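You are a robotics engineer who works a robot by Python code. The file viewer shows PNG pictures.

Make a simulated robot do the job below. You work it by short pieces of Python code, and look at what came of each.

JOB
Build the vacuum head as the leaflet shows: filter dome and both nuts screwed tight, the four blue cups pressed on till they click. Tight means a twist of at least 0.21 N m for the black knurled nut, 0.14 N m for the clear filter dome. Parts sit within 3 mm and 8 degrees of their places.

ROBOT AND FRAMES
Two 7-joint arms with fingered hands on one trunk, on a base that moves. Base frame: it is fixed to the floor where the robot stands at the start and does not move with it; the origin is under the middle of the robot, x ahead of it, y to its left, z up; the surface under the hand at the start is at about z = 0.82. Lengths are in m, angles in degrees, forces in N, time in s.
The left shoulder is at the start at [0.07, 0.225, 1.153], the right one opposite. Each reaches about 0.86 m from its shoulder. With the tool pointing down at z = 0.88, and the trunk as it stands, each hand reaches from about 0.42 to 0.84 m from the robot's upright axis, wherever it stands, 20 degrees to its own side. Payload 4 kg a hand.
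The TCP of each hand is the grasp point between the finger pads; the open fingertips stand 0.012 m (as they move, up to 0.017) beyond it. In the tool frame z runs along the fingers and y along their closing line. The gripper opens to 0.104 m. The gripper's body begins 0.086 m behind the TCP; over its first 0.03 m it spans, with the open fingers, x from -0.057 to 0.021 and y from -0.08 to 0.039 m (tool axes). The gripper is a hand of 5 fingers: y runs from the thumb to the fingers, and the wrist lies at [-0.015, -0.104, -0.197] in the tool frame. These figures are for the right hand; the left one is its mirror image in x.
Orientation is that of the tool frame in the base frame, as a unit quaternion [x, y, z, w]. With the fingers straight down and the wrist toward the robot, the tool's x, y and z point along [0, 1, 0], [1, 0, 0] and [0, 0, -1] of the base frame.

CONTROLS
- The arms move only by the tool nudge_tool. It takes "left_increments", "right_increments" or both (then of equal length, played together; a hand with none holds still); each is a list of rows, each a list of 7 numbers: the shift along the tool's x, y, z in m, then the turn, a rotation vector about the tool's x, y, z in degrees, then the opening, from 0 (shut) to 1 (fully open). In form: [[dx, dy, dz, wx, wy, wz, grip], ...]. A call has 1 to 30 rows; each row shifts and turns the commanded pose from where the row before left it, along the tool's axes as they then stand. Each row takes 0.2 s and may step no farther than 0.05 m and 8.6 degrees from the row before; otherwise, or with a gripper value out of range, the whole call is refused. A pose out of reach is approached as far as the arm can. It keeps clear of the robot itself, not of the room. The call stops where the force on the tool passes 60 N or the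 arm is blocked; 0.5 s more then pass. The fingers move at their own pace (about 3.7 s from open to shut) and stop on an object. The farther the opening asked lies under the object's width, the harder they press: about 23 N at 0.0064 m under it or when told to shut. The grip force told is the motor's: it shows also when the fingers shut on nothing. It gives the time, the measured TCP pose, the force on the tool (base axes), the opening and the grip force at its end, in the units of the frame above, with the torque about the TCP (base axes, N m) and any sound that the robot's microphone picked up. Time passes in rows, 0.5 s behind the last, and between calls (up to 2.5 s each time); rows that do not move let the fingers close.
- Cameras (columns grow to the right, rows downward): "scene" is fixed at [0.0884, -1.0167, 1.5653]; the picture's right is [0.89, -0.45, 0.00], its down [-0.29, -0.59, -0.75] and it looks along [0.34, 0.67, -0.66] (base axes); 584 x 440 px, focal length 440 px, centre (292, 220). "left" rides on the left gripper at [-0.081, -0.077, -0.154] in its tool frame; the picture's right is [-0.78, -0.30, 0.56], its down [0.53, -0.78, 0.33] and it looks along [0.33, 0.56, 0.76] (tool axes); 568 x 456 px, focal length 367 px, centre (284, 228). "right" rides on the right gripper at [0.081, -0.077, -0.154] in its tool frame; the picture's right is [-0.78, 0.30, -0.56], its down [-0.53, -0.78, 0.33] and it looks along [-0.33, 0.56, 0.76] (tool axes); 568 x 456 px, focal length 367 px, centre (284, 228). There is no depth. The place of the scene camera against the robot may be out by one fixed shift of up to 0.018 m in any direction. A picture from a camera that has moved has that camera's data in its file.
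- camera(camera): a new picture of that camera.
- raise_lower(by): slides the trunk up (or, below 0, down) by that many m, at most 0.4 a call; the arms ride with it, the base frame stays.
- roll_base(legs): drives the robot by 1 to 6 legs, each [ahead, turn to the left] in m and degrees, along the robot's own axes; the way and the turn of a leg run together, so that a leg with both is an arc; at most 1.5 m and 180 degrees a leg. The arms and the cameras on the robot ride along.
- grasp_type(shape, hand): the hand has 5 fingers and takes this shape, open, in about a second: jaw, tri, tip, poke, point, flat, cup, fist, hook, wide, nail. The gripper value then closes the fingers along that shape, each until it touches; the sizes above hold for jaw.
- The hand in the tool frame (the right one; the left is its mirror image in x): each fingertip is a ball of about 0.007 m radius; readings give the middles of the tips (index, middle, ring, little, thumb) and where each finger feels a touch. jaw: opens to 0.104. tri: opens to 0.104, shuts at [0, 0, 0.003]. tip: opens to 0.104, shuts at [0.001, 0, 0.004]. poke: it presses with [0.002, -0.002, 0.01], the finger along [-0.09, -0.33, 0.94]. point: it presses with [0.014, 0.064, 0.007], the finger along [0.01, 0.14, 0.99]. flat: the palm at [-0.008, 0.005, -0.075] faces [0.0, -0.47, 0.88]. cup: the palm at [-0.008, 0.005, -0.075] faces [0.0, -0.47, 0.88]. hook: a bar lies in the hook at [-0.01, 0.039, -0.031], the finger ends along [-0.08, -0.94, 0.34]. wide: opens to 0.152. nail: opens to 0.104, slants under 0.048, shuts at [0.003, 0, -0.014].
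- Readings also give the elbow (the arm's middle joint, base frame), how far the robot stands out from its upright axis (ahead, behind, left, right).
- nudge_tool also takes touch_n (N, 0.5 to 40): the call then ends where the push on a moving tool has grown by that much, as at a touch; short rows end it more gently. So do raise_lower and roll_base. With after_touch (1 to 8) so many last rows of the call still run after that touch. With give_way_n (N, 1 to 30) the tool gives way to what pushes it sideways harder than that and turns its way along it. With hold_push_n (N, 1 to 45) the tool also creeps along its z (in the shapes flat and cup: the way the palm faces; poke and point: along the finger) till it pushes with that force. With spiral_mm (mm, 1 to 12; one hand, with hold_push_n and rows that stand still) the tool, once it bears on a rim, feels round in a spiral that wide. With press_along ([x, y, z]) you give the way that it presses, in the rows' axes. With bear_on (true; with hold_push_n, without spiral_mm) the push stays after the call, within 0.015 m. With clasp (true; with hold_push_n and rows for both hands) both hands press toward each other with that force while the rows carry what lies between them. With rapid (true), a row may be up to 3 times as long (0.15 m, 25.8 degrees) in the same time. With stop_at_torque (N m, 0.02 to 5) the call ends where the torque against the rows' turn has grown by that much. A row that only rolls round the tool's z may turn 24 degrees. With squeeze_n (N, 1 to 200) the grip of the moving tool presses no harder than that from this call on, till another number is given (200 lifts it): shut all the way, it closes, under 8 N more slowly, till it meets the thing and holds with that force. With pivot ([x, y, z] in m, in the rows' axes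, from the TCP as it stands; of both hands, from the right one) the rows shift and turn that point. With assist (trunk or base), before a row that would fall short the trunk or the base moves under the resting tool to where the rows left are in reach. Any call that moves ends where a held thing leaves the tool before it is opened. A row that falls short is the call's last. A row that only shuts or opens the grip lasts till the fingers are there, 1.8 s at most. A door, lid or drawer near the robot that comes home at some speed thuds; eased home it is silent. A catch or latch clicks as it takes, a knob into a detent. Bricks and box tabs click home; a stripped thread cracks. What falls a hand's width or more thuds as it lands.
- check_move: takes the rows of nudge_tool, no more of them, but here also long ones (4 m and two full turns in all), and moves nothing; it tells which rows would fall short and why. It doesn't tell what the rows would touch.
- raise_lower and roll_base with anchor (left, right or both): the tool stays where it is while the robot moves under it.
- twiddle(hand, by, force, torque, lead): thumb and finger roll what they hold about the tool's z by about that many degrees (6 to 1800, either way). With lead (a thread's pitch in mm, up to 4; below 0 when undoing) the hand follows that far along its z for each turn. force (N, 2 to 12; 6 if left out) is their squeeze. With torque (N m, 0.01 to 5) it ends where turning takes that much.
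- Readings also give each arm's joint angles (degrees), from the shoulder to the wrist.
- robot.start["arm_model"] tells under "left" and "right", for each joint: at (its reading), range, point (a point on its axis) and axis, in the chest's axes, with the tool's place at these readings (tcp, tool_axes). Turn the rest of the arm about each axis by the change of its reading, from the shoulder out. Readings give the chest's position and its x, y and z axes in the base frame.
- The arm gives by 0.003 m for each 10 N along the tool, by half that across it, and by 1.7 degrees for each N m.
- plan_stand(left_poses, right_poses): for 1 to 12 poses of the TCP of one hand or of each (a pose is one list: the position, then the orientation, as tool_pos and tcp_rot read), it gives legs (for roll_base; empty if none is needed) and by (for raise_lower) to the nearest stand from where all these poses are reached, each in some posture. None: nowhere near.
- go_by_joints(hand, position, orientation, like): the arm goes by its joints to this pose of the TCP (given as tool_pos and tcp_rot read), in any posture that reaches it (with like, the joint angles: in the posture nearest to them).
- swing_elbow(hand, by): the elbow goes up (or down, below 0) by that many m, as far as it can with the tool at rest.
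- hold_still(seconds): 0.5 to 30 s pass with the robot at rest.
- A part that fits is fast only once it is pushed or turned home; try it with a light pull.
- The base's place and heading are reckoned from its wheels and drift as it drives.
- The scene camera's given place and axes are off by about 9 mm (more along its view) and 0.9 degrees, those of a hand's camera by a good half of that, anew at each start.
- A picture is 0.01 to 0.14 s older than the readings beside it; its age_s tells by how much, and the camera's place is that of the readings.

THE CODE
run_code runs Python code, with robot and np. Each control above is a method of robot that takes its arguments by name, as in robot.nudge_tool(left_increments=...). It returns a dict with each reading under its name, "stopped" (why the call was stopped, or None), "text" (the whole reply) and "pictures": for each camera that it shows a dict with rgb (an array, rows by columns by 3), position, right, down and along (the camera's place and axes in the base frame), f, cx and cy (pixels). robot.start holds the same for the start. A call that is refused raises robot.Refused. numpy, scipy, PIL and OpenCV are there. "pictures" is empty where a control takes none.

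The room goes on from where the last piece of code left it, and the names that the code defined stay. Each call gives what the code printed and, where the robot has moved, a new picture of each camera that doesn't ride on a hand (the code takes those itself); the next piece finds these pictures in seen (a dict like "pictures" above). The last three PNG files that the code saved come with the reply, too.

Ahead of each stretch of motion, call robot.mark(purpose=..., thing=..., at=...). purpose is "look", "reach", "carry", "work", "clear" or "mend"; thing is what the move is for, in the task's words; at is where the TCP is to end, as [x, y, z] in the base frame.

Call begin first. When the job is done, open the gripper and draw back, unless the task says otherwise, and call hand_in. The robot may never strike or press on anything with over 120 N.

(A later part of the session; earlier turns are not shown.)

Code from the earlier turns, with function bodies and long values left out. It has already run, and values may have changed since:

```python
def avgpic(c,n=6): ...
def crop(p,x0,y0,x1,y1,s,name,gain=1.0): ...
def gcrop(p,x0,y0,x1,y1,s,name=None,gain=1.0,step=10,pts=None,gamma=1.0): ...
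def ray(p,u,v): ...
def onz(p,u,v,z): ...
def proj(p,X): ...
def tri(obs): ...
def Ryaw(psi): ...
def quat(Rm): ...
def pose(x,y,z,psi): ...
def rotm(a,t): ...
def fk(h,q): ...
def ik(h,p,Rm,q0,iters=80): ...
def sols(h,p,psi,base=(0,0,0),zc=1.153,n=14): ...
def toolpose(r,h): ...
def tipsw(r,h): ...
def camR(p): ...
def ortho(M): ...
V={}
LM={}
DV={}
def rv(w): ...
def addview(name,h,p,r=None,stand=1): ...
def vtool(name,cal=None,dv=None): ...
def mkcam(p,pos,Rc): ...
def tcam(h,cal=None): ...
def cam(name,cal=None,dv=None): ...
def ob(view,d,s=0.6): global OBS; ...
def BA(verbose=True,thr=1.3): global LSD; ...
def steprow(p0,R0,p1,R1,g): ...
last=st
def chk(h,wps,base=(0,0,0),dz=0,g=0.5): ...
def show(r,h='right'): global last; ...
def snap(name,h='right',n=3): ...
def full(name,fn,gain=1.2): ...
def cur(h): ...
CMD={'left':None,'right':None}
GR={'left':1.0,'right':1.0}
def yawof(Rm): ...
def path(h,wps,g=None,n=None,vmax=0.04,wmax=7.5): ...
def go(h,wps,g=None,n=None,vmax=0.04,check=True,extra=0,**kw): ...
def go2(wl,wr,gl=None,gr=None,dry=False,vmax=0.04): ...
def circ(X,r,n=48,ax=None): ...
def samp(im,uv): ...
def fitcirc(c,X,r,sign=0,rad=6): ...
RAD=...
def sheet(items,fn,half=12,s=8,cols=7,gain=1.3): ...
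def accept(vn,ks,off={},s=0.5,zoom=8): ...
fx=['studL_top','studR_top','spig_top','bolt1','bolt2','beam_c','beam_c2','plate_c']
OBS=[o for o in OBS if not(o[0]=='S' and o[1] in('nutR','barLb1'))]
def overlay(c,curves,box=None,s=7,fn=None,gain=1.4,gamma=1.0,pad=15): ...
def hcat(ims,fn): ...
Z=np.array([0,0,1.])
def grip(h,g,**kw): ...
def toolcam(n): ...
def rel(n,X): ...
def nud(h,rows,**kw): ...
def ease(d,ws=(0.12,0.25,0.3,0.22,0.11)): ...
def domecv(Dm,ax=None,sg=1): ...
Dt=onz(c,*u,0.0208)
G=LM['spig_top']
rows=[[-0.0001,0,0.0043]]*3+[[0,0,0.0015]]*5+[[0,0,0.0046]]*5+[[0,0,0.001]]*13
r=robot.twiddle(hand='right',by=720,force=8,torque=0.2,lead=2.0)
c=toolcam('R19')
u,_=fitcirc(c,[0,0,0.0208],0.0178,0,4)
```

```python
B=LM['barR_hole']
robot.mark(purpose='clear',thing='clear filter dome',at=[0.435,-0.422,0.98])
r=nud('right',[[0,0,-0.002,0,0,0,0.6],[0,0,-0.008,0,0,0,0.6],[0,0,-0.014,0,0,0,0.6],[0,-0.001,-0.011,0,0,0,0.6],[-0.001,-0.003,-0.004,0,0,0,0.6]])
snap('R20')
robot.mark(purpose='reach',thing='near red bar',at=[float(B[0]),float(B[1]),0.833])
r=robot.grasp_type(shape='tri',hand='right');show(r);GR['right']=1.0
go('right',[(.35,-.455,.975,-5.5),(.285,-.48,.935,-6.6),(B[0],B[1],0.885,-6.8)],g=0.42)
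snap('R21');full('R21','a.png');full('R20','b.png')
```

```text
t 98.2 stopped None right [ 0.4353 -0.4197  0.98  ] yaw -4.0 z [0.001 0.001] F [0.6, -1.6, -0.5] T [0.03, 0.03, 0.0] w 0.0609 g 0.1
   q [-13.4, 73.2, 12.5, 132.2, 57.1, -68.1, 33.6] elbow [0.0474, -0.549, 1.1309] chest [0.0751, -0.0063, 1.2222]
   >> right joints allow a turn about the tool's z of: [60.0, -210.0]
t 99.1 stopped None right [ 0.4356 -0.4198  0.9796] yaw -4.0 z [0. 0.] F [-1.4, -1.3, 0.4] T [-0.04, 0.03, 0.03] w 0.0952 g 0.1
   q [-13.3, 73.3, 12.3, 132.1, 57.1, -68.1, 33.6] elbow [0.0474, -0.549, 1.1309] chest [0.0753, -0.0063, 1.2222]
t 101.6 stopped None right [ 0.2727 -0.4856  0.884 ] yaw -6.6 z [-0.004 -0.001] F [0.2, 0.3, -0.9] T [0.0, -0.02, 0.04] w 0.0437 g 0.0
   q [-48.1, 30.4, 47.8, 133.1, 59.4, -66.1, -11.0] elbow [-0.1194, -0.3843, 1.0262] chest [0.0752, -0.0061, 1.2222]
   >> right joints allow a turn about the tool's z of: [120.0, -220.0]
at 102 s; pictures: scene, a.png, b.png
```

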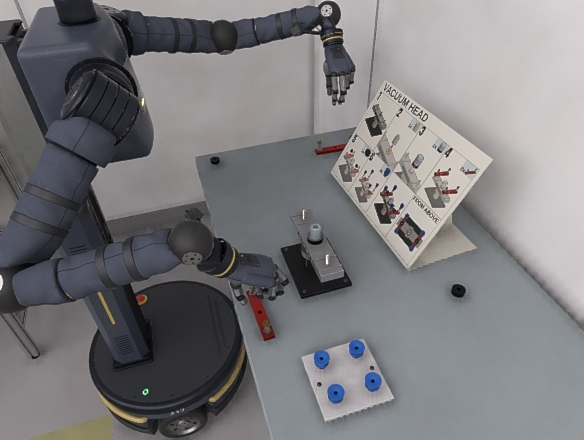

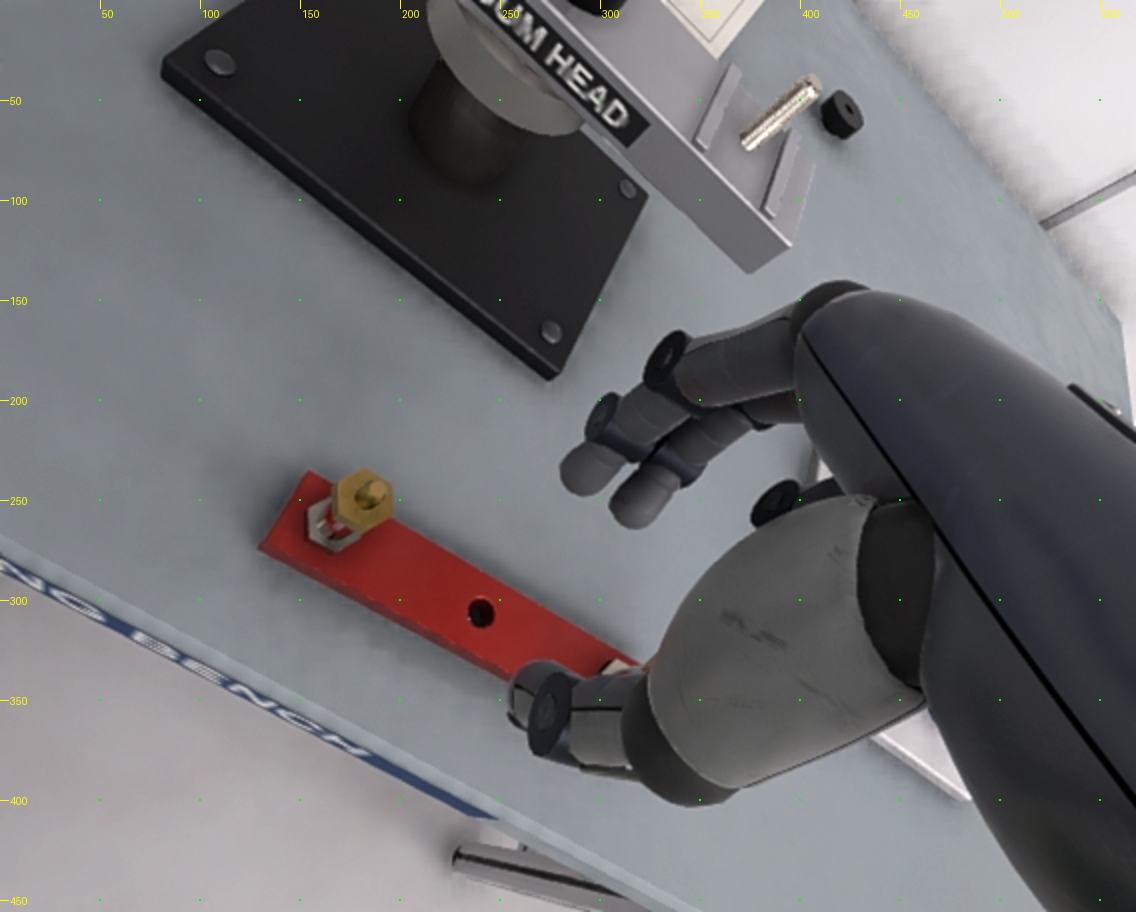

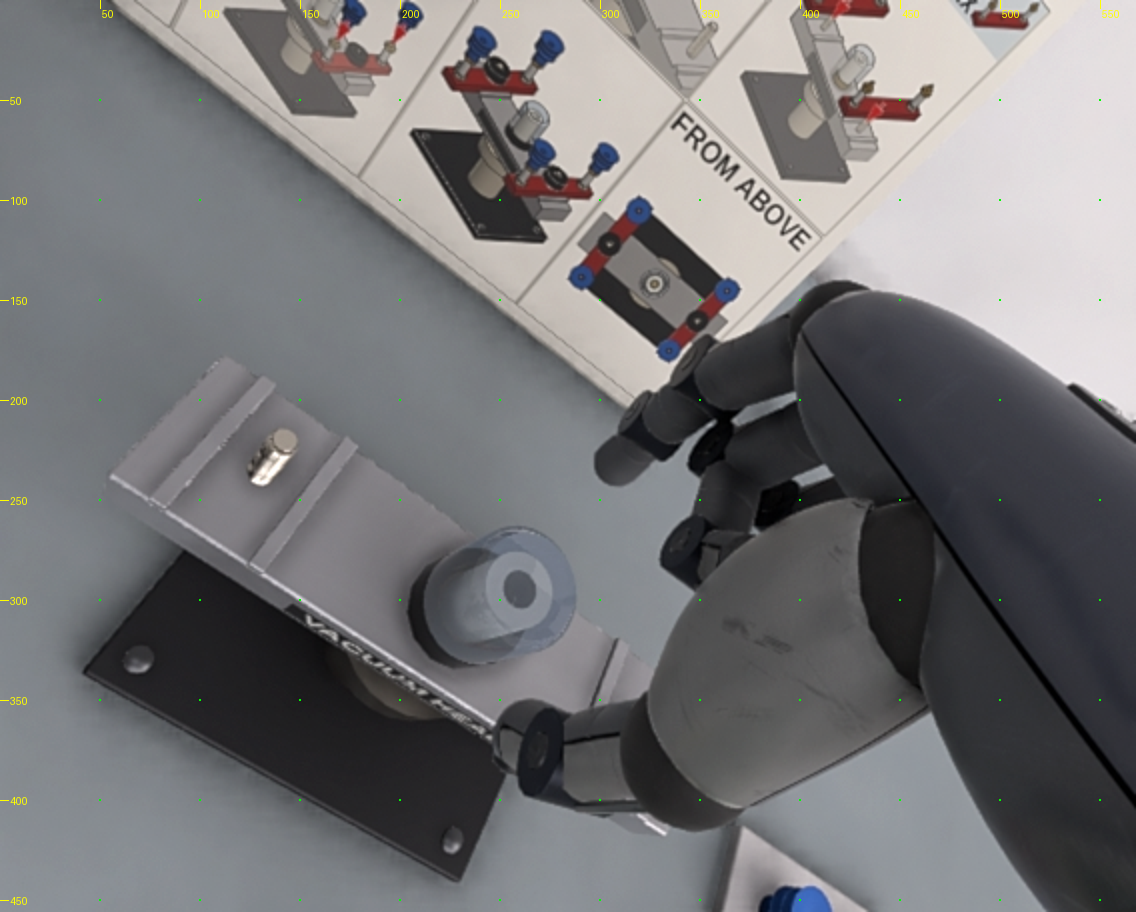

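```python
RAD['barR_hole']=RAD['barL_hole']=(0.0044,1)
sheet({'R20':['studL_top','bolt1','bolt2','beam_c2'],'R21':['studR_top','bolt1','bolt2','beam_c','plate_c','barR_hole','barb1','nutR','leaf_br']},'a.png',half=14,cols=6)
gcrop(cam('R21'),335,20,440,140,8,'b.png',gain=1.3)
gcrop(cam('R21'),120,225,325,345,6,'c.png',gain=1.5)
```

```text
at 102 s; pictures: a.png, b.png, c.png
```

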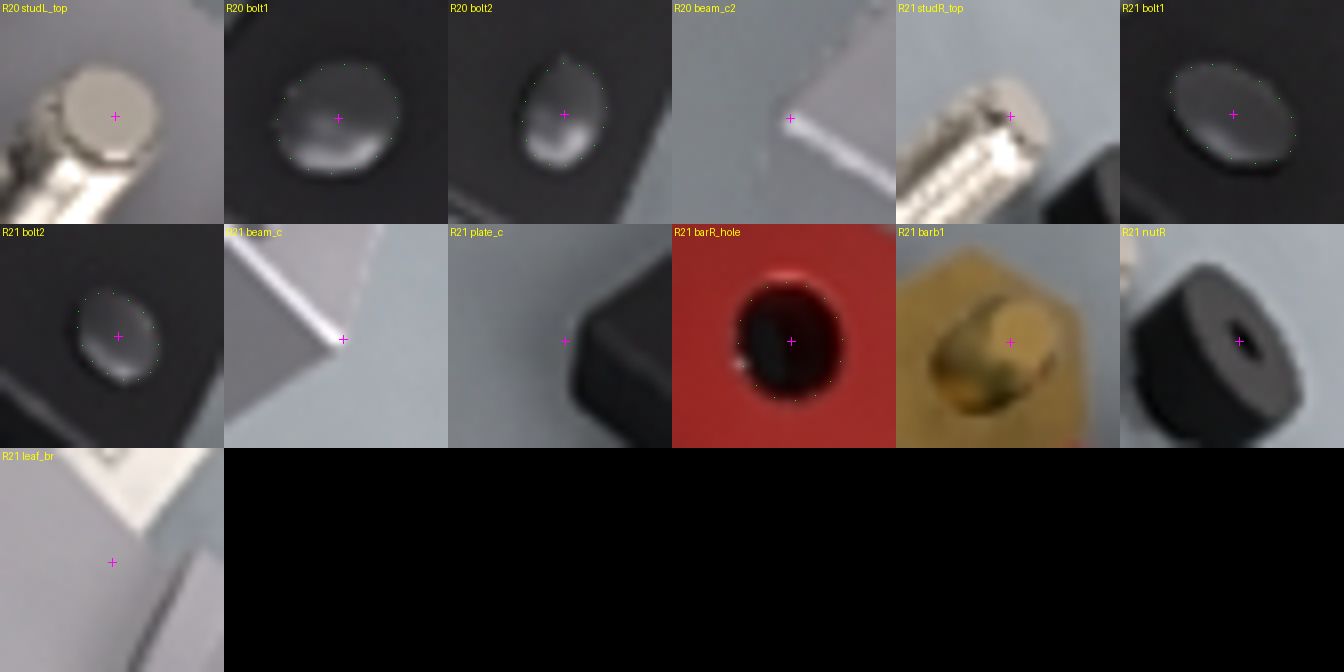

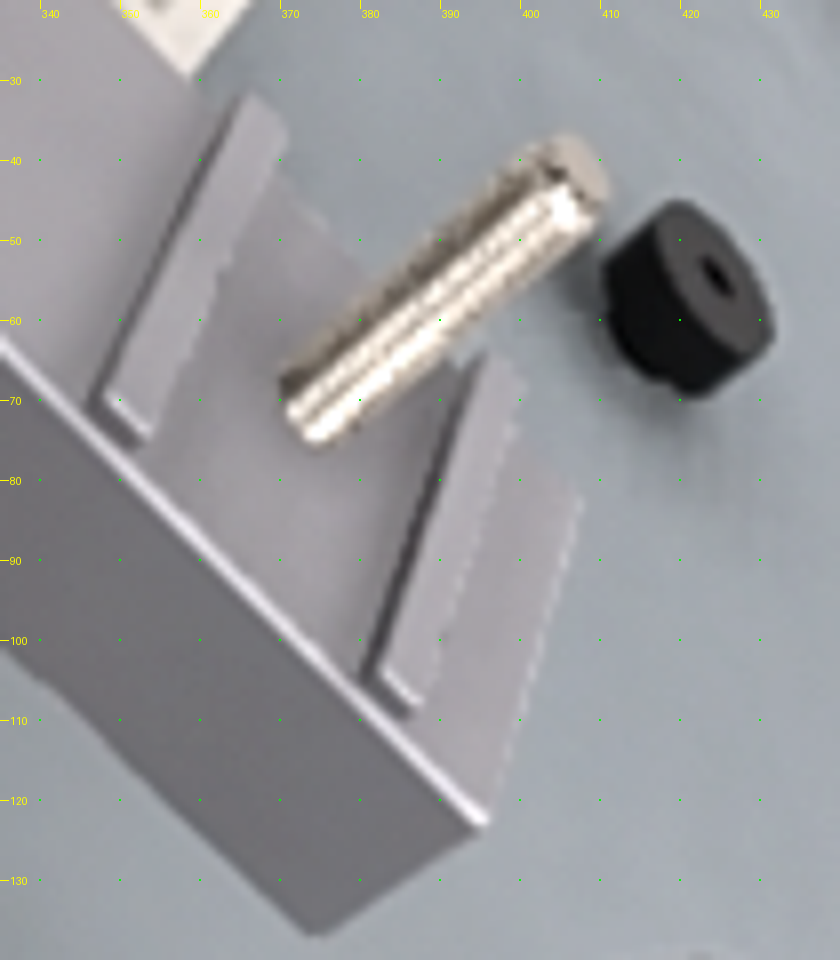

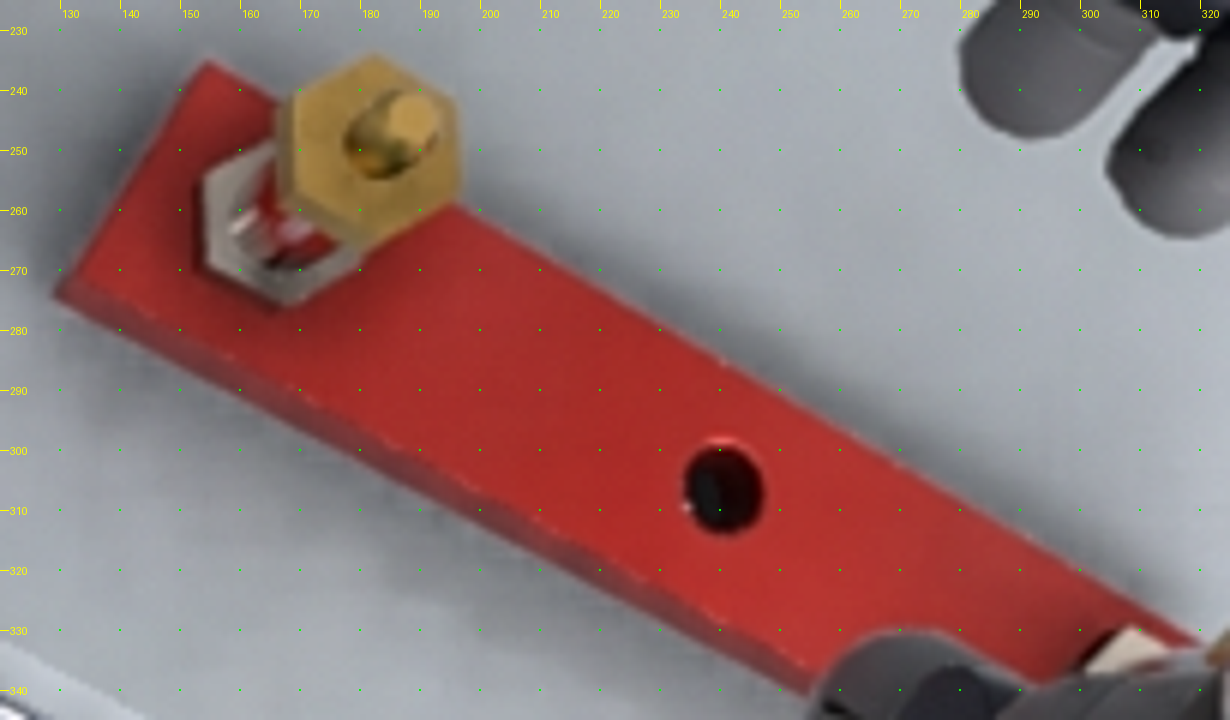

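```python
accept('R20',['bolt1','bolt2'],{'studL_top':(-6,-5),'beam_c2':(-7,2)})
accept('R21',['bolt1','bolt2'],{'studR_top':(8,-4),'beam_c':(-2,6),'barR_hole':(-1,0),'barb1':(12,-12),'nutR':(6,0),'leaf_br':(27,-26)})
BA(['nutR','spig_top','studL_top','studR_top','beam_c2','beam_c','barR_hole','barb1','cupA'])
B=LM['barR_hole'];c=cam('R21')
e=[onz(c,u,v,B[2]) for u,v in[(154.5,234.7),(131.5,272.3),(240.3,285.3),(317,330.5),(257,339)]]
print(np.array(e),np.linalg.norm(e[0]-e[1]),np.degrees(np.arctan2(*(e[0]-e[3])[1::-1])),np.degrees(np.arctan2(*(e[1]-e[4])[1::-1])),np.linalg.norm((e[0]+e[1])/2-B))
print('barb',np.linalg.norm((LM['barb1']-B)[:2]),np.degrees(np.arctan2(*(LM['barb1']-B)[1::-1])))
print('beam',np.degrees(np.arctan2(*(LM['studL_top']-LM['studR_top'])[1::-1])),np.degrees(np.arctan2(*(LM['beam_c2']-LM['beam_c'])[1::-1])))
zb=LM['beam_c'][2]
print('ribs',[onz(c,u,v,zb)-LM['studR_top'] for u,v in[(345.5,70.7),(351.7,76.7),(379.8,104.8),(385.7,110.5)]],proj(c,onz(c,385.7,110.5,zb)+0.002*Z))
def line(a,b,n=20): return np.array(a)+np.linspace(0,1,n)[:,None]*(np.array(b)-a)
def barcv(B,ang,sg=1,th=0.010,L=0.064,W=0.0115):
    a=np.radians(ang);u=np.array([np.cos(a),np.sin(a),0]);w=np.array([-u[1],u[0],0]);out=[circ(B,0.0044,24)]
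    for dz in(0,-th*sg):
        cs=[B+dz*Z+i*L*u+j*W*w for i,j in[(1,1),(1,-1),(-1,-1),(-1,1)]]
        out+=[line(cs[i],cs[(i+1)%4],10 if i%2==0 else 40) for i in range(4)]
    out+=[circ(B+i*0.0515*u+0.037*sg*Z,0.002,12) for i in(1,-1)]
    return out
overlay(c,barcv(B,83.2),box=(120,225,325,345),s=6,fn='a.png',gain=1.5)
overlay(cam('R4'),barcv(LM['barL_hole'],-11.5),box=(375,75,490,155),s=10,fn='b.png',gain=1.5)
print(rel('R21',B))
```

```text
cost 126.0 n 239
scene [  3.6 -13.2   6.9  15.8  19.6  -4.3] +- [2.2 2.3 2.7 2.5 2.7 1.7]
right [-0.5  0.4  8.4 12.7 -1.9  0.2] +- [0.4 0.3 0.5 1.2 1.3 1.3]
left [ 0.   3.3 -0.1  3.8  1.7  0.6] +- [0.8 0.6 0.8 1.5 1.8 2. ]
stand0 [-0.5 -0.   5. ] +- [0.6 0.8 1.2]
  res S leaf_br [-1.4 -0.3]
nutR [ 0.6739 -0.6339  0.8343] [1.4 0.9 1.2]
spig_top [ 0.4392 -0.4202  0.9366] [0.4 0.3 0.8]
studL_top [ 0.4512 -0.3461  0.9364] [0.4 0.3 0.6]
studR_top [ 0.4271 -0.4945  0.9364] [0.4 0.4 0.6]
beam_c2 [ 0.4312 -0.3137  0.9098] [0.5 0.4 1.1]
beam_c [ 0.3988 -0.5199  0.9077] [0.6 0.5 0.7]
barR_hole [ 0.2714 -0.4845  0.8301] [0.4 0.5 0.7]
barb1 [ 0.2777 -0.4332  0.8669] [0.5 0.4 0.8]
cupA [ 0.3251 -0.6497  0.8513] [0.7 0.8 1. ]
[[ 0.2903 -0.4216  0.8301]
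 [ 0.2657 -0.419   0.8301]
 [ 0.2836 -0.4802  0.8301]
 [ 0.2765 -0.5431  0.8301]
 [ 0.2569 -0.5006  0.8301]] 0.024708370945372957 83.5414419039863 83.84896532733273 0.06456188798362301
barb 0.05168211824545126 83.06247990307808
beam 80.80846993657067 81.05901298739174
ribs [array([-0.019 ,  0.0206, -0.0287]), array([-0.0198,  0.0153, -0.0287]), array([-0.024 , -0.01  , -0.0287]), array([-0.0247, -0.0155, -0.0287])] [388.0911 108.7476]
[ 0.0008 -0.0006  0.0539]
at 102 s; pictures: a.png, b.png
```

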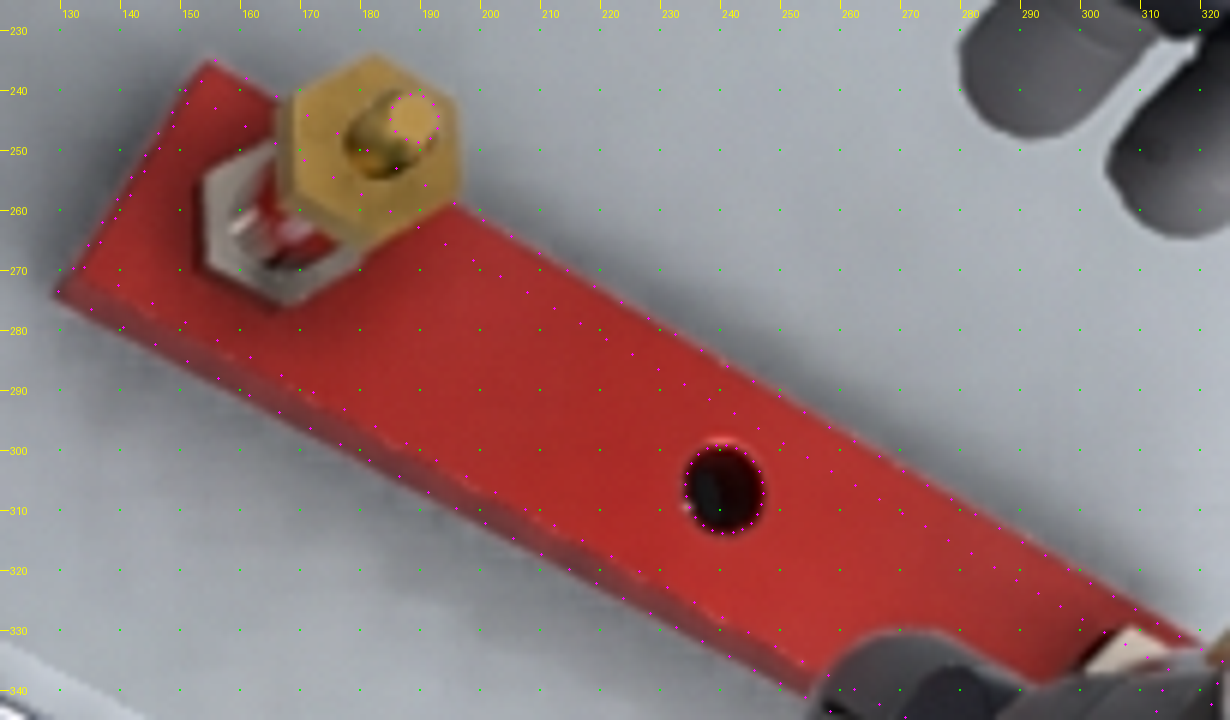

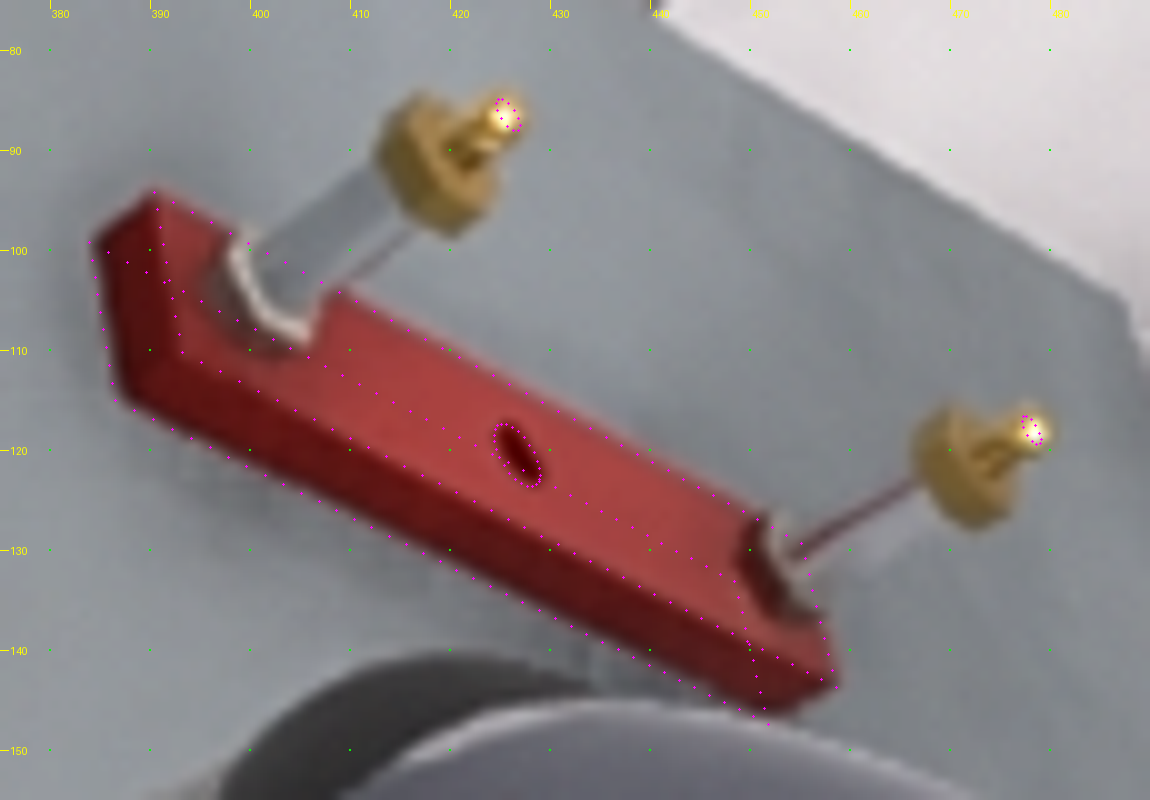

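```python
d=rel('R21',B)
rows=[w+[0,0,0,0.34] for w in ease([d[0],d[1],d[2]-0.006],(0.2,0.3,0.3,0.2))]+[[0,0,0.0008,0,0,0,0.34]]*10
r=nud('right',rows,touch_n=2)
snap('R22');c=cam('R22');u,_=fitcirc(c,B,0.0044,1);print(V['R22']['t'],rel('R22',B),rel('R22',onz(c,*u,B[2])),r['right_fingertips'])
overlay(c,barcv(B,83.3,W=0.012),box=(160,190,380,380),s=5,fn='a.png',gain=1.5)
```

```text
t 105.8 stopped stopped in row 13 (right hand): the force on the tool changed by as much as was asked; the commanded pose now lies on the row's line, as far along as the tool got right [ 0.2707 -0.4852  0.832 ] yaw -6.6 z [-0.003  0.   ] F [-0.4, 0.2, 0.4] T [-0.01, -0.03, 0.0] w 0.0363 g 0.1
   q [-47.1, 27.3, 40.6, 127.5, 55.2, -59.4, -15.8] elbow [-0.1192, -0.3669, 1.0167] chest [0.0752, -0.0062, 1.2222]
   >> right_touch: [[0.013, 0.0256, 0.0118], -, -, -, -]
   >> right joints allow a turn about the tool's z of: [110.0, -200.0]
   >> stopped in row 13 (right hand): the force on the tool changed by as much as was asked; the commanded pose now lies on the row's line, as far along as the tool got
[ 0.2707 -0.4852  0.8324] [0.0008 0.0007 0.0024] [0.0002 0.0006 0.0024] [[0.0089, 0.025, 0.0037], [-0.0093, 0.025, 0.0027], [-0.0249, -0.0065, -0.0546], [-0.0368, -0.0089, -0.0624], [0.0009, -0.0259, 0.0035]]
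at 106 s; pictures: scene, a.png
```

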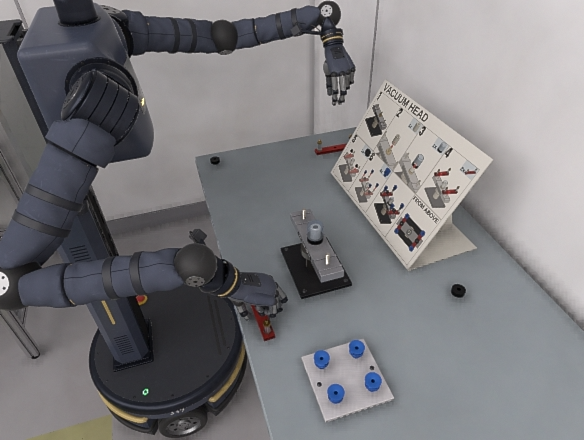

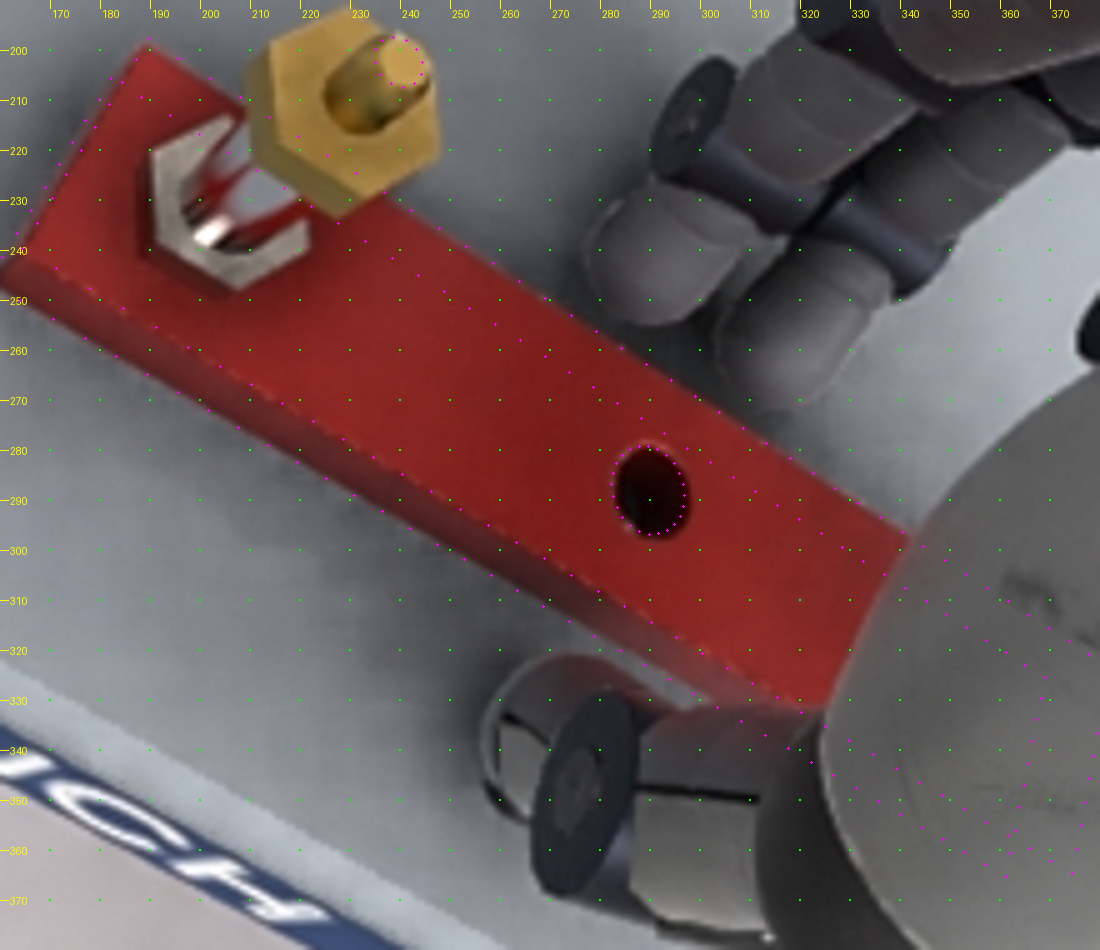

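```python
grip('right',0.13,squeeze_n=14)
snap('R23')
SR=LM['studR_top'];SL=LM['studL_top']
robot.mark(purpose='carry',thing='near red bar',at=[float(SR[0]),float(SR[1]),0.921])
if last['right_width']>0.018:
    r=nud('right',[[0,0,-0.004],[0,0,-0.009],[0,0,-0.012],[0,0,-0.008]])
snap('R24')
ims=[]
for n in['R23','R24']:
    c=toolcam(n);u,_=fitcirc(c,[0,0,0.0022],0.0044,1);Bt=onz(c,*u,0.0022);print(u,Bt,V[n]['t'])
    ims.append(overlay(c,barcv(Bt,0,sg=-1,W=0.012),box=(150,180,350,350),s=4,gain=1.5))
hcat(ims,'a.png')
```

```text
t 107.1 stopped None right [ 0.2711 -0.4852  0.832 ] yaw -6.6 z [-0.004 -0.001] F [-0.1, 0.2, 0.8] T [-0.01, -0.01, 0.01] w 0.0238 g 14.0
   q [-47.1, 27.3, 40.6, 127.5, 55.1, -59.4, -15.8] elbow [-0.1181, -0.3664, 1.0178] chest [0.0753, -0.0062, 1.2222]
   >> left_mean force: [-0.16, 0.11, -0.19]
   >> right_mean force: [0.05, -0.03, 0.54]
   >> right_touch: [[0.0078, 0.0129, 0.0038], [-0.0085, 0.0124, 0.0026], -, -, [-0.0005, -0.0112, 0.0018]]
   >> right joints allow a turn about the tool's z of: [110.0, -200.0]
   tips [[0.008, 0.0181, 0.0041], [-0.0089, 0.0184, 0.0037], [-0.0251, -0.0068, -0.0626], [-0.0358, -0.008, -0.0677], [0.0002, -0.016, 0.0018]]
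t 108.4 stopped None right [ 0.271  -0.4845  0.8638] yaw -6.7 z [-0.004 -0.001] F [0.3, 0.6, -2.1] T [0.0, 0.04, -0.02] w 0.0235 g 14.5
   q [-48.2, 29.1, 45.0, 131.3, 57.6, -63.3, -12.7] elbow [-0.1219, -0.3773, 1.026] chest [0.0753, -0.0064, 1.2222]
   >> right_touch: [[0.0087, 0.0133, 0.0039], [-0.0088, 0.013, 0.002], -, -, [0.0003, -0.0112, 0.0023]]
   >> right joints allow a turn about the tool's z of: [130.0, -210.0]
[291.1465 287.8861] [0.0002 0.0011 0.0022] [ 0.271  -0.4853  0.8324]
[291.8465 287.5861] [-0.0001  0.0014  0.0022] [ 0.271  -0.4851  0.8644]
at 108 s; pictures: scene, a.png
```

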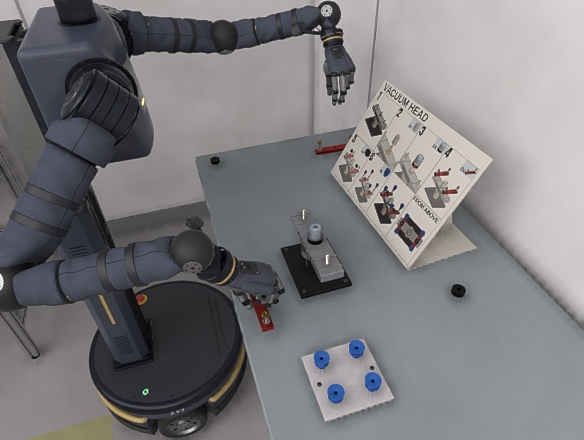

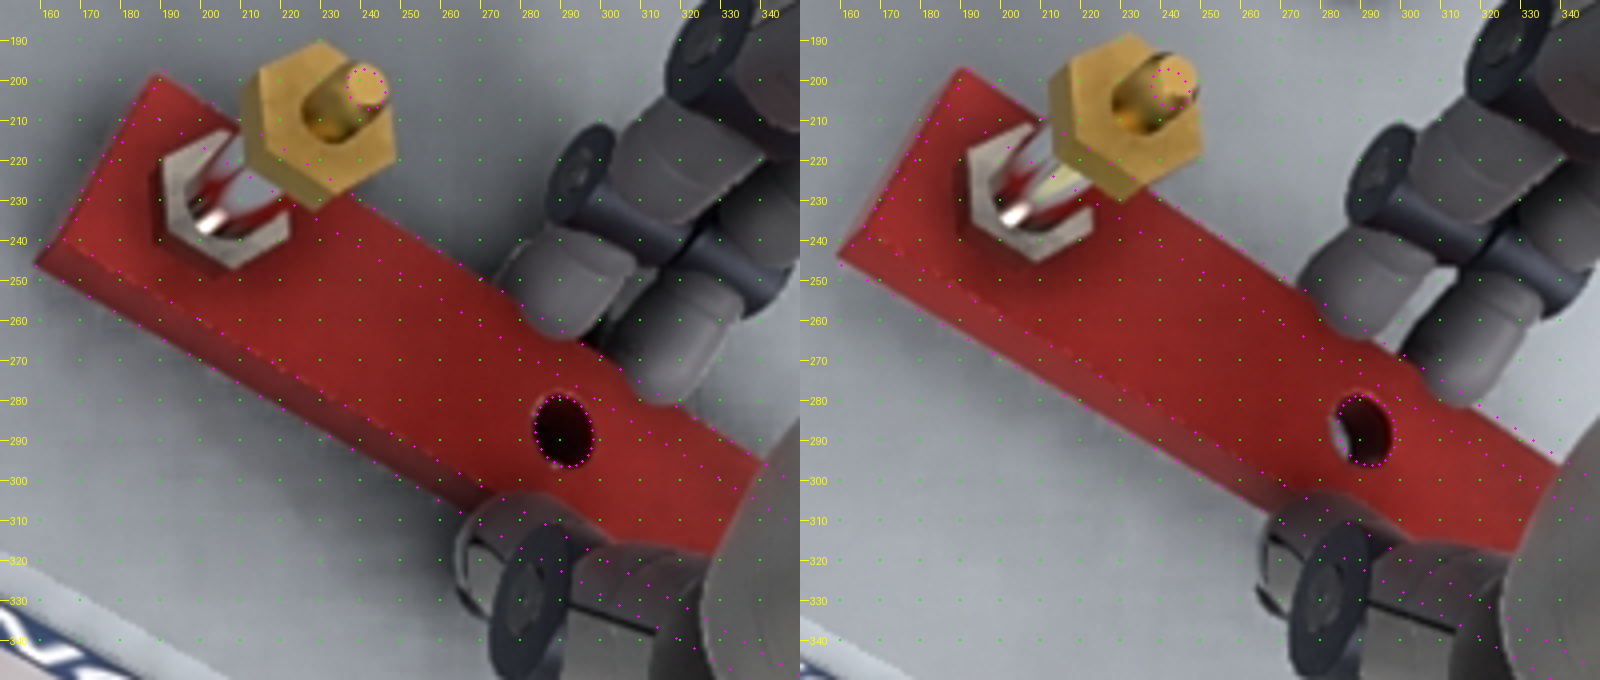

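```python
Bt=np.array([0.0004,0.0011,0.0022]);t=SR-Ryaw(80.8)@[Bt[0],Bt[1],0];BL=LM['barL_hole']
r=go2([(BL[0],BL[1],0.885,-101.5)],[(.288,-.488,.935,15),(.36,-.494,.975,60),(t[0],t[1],0.965,80.8)],gl=0.42)
if r:
    snap('R25');snap('L6','left');full('R25','a.png');full('L6','b.png',1.6)
    sheet({'R25':fx,'L6':['barL_hole','barLb1','leaf_bl']},'c.png',half=14,cols=6)
```

```text
t 111.4 stopped None left [ 0.7424 -0.0059  0.8838] yaw -101.4 z [0.002 0.002] F [0.2, -0.1, -0.1] T [0.0, -0.01, 0.0] w 0.0443 g 0.1
   q [66.3, 13.0, -51.8, 35.3, 87.2, -80.3, -80.4] elbow [0.4905, 0.2111, 1.1037] chest [0.0753, -0.0077, 1.2238]
   >> right_touch: [[0.0085, 0.0136, 0.0027], [-0.0095, 0.0137, 0.0025], -, -, [-0.0006, -0.0112, 0.0018]]
   >> left joints allow a turn about the tool's z of: [10.0, -180.0]
   >> right joints allow a turn about the tool's z of: [120.0, -100.0]
t 111.4 stopped None right [ 0.4257 -0.4957  0.965 ] yaw 80.6 z [0.008 0.005] F [-0.2, 0.2, -2.1] T [0.0, -0.01, -0.01] w 0.0236 g 14.3
   q [-46.2, 106.8, 23.3, 89.1, 143.6, -67.9, -100.8] elbow [0.1381, -0.562, 1.2842] chest [0.0753, -0.0077, 1.2238]
   >> right_touch: [[0.0085, 0.0136, 0.0027], [-0.0095, 0.0137, 0.0025], -, -, [-0.0006, -0.0112, 0.0018]]
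   >> left joints allow a turn about the tool's z of: [10.0, -180.0]
   >> right joints allow a turn about the tool's z of: [120.0, -100.0]
at 111 s; pictures: scene, a.png, b.png, c.png
```

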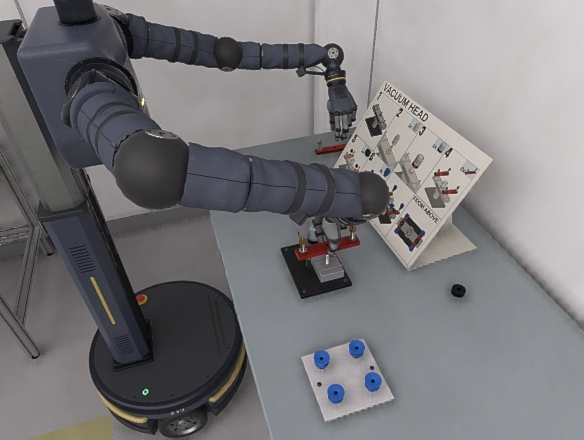

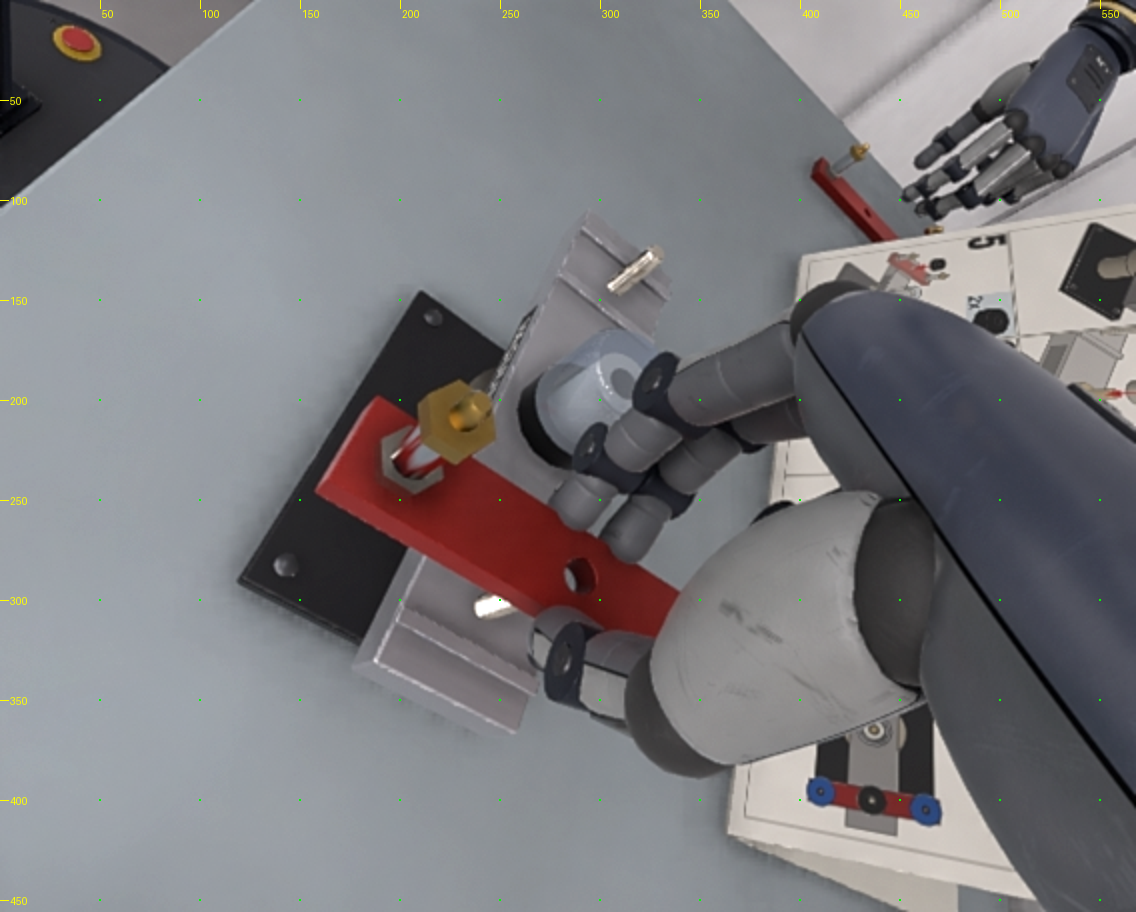

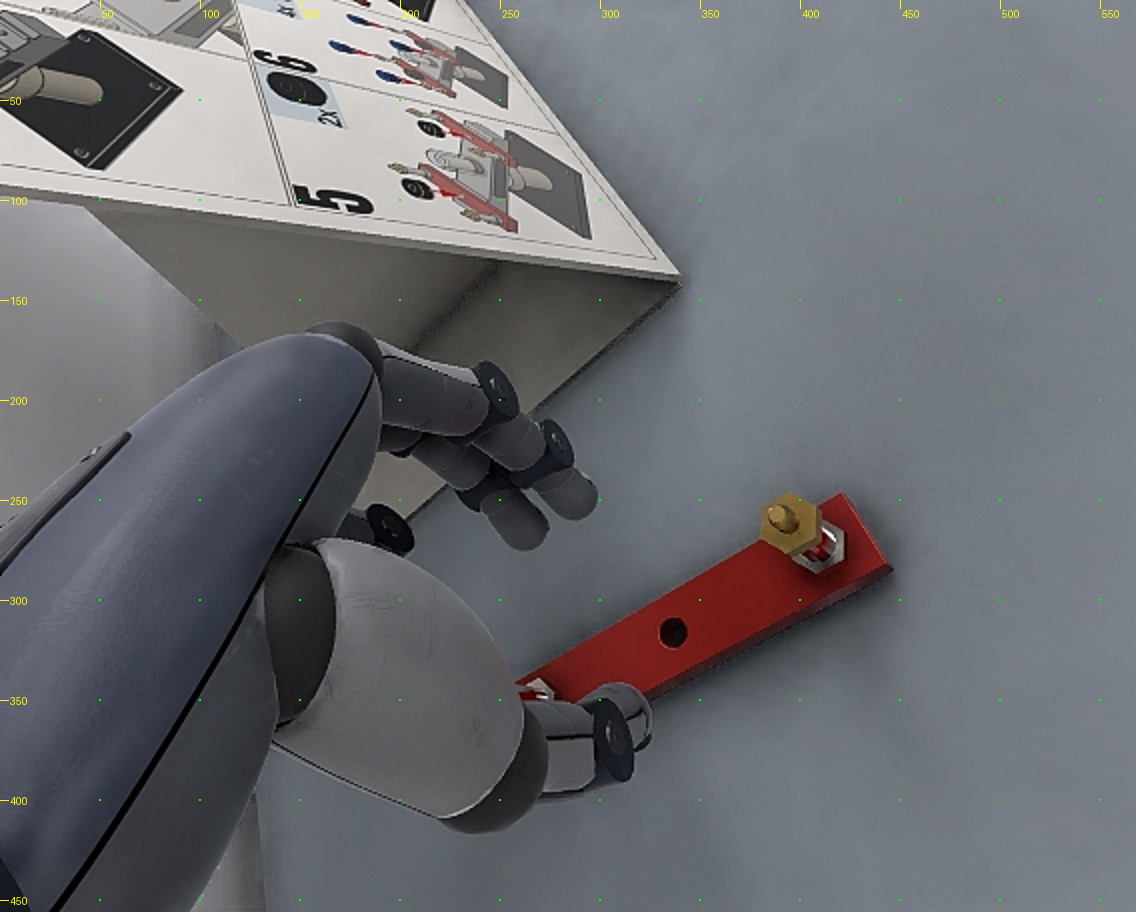

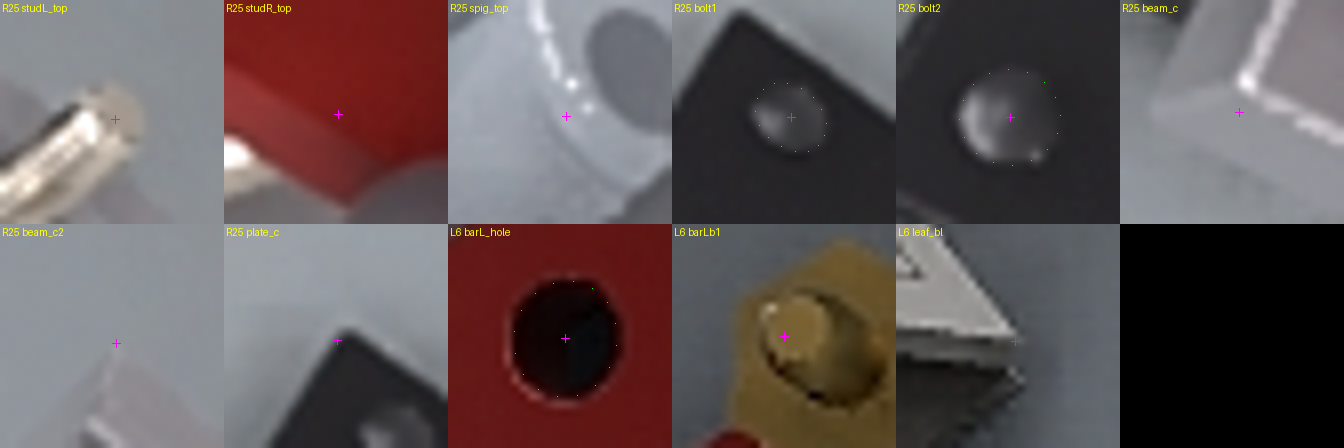

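```python
accept('R25',['bolt1','bolt2'],{'studL_top':(4,-7)})
accept('R25',[],{'beam_c':(7,-29),'beam_c2':(-2,9),'plate_c':(9,-12)},s=1.0)
accept('L6',[],{'barL_hole':(1,1),'barLb1':(14,-8),'leaf_bl':(1,-3)})
OBS=[(o[0],o[1],o[2],max(o[3],1.0)) if o[1] in('beam_c','beam_c2','plate_c','leaf_br','leaf_bl') else o for o in OBS]
BA(['spig_top','studL_top','studR_top','beam_c2','beam_c','barR_hole','barL_hole','barLb1'])
SR=LM['studR_top'];SL=LM['studL_top']
print(rel('R25',SR),rel('R25',SR-0.027*Z),DV['R25']*1000,yawof(vtool('R25')[1]),vtool('R25')[1][:,2])
c=toolcam('R25');Bt=onz(c,290.5,287.8,0.0022);print(Bt)
hcat([overlay(cam('R25'),[circ(SR,0.003,24),circ(SR-0.027*Z,0.0039,24),circ(SR-0.015*Z,0.0039,24)],s=10),overlay(c,barcv(Bt,0,sg=-1,W=0.012),box=(150,180,350,350),s=4,gain=1.5)],'a.png')
```

```text
cost 98.1 n 257
scene [  3.  -11.7   8.6  13.9  19.2  -4.7] +- [2.4 2.4 2.8 2.6 2.8 1.8]
right [-0.5  0.2  8.3 12.2 -1.3 -0.6] +- [0.4 0.3 0.5 1.1 1.3 1.2]
left [ 0.2  3.7 -0.   5.   1.7 -0. ] +- [0.8 0.6 0.8 1.5 1.7 2.5]
stand0 [-0.4 -0.   5. ] +- [0.6 0.8 1.3]
  res S leaf_br [-1.5 -0.3]
  res R21 leaf_br [-1.7  1.6]
spig_top [ 0.4389 -0.4198  0.9371] [0.4 0.3 0.7]
studL_top [ 0.4508 -0.3459  0.9369] [0.4 0.3 0.5]
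studR_top [ 0.4269 -0.494   0.937 ] [0.4 0.3 0.5]
beam_c2 [ 0.4316 -0.3133  0.9087] [0.6 0.4 1.1]
beam_c [ 0.3981 -0.5189  0.9089] [0.6 0.5 0.9]
barR_hole [ 0.2715 -0.4843  0.8301] [0.4 0.4 0.7]
barL_hole [ 0.7421 -0.0052  0.8301] [0.5 0.4 0.6]
barLb1 [0.6916 0.0047 0.8674] [0.5 0.4 0.6]
[-0.0009  0.0025  0.028 ] [-0.0008  0.0023  0.055 ] [-0.101  -0.3269 -0.0917 -0.3304  0.1754  0.3713] 80.64379052408849 [ 0.0077  0.006  -1.    ]
[0.0006 0.0009 0.0022]
at 111 s; pictures: a.png
```

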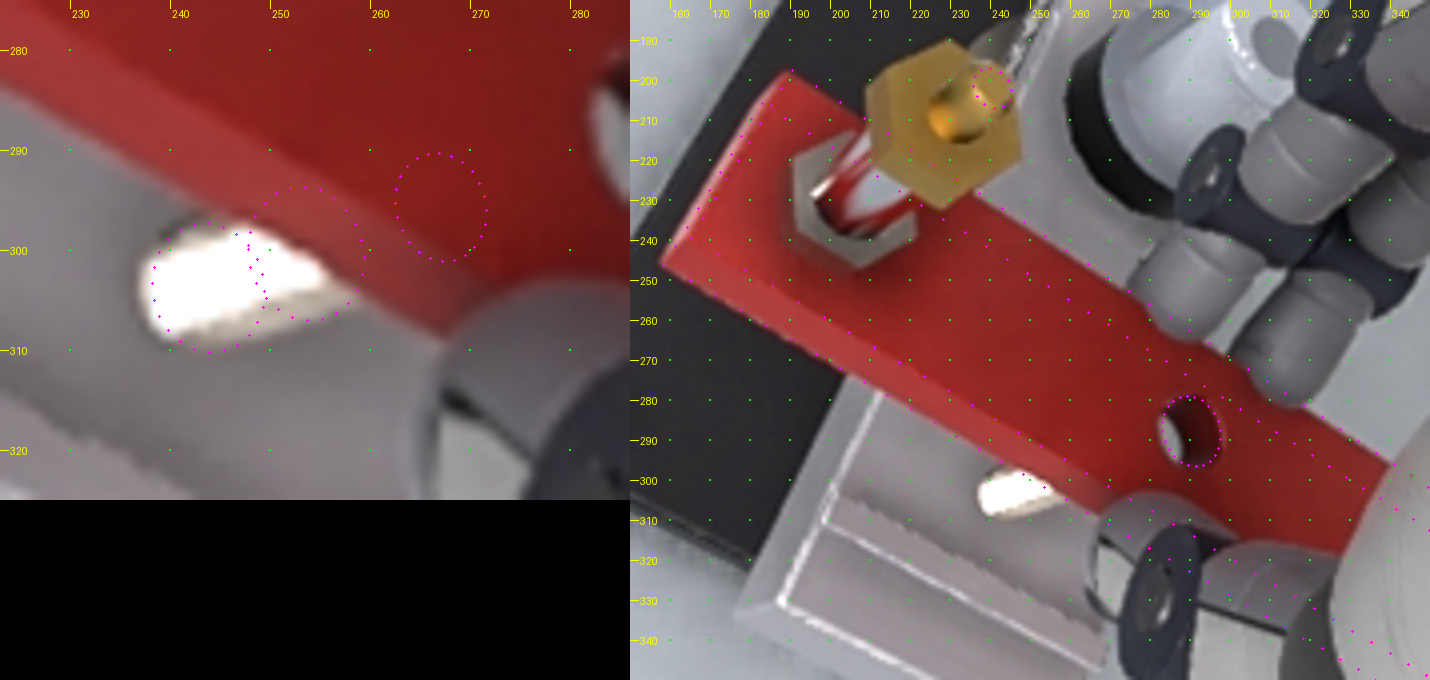

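```python
rows=[[-0.0013/3,0.0015/3,0.0045]]*3+[[0,0,0.0011]]*6+[[0,0,0.004]]*5+[[0,0,0.001]]*9
r=nud('right',rows,touch_n=4)
snap('R26');c=toolcam('R26');print(V['R26']['t'],rel('R26',SR))
overlay(c,barcv(Bt,0,sg=-1,W=0.012),box=(150,170,370,370),s=5,gain=1.5,fn='a.png')
```

```text
t 115.5 stopped stopped in row 18 (right hand): the force on the tool changed by as much as was asked; the commanded pose now lies on the row's line, as far along as the tool got right [ 0.4273 -0.4932  0.9243] yaw 80.7 z [0.006 0.005] F [-0.1, -0.7, -1.8] T [0.03, 0.02, 0.01] w 0.024 g 13.9
   q [-55.4, 108.9, 25.2, 87.3, 146.7, -62.6, -105.8] elbow [0.1547, -0.5641, 1.2728] chest [0.0755, -0.0073, 1.2238]
   >> right_touch: [[0.0076, 0.0116, 0.0024], [-0.0093, 0.0114, 0.0024], -, -, [0.0005, -0.012, 0.002]]
   >> right joints allow a turn about the tool's z of: [220.0, -100.0]
   >> stopped in row 18 (right hand): the force on the tool changed by as much as was asked; the commanded pose now lies on the row's line, as far along as the tool got
[ 0.427  -0.4938  0.9248] [-0.     -0.0001 -0.0122]
at 115 s; pictures: scene, a.png
```

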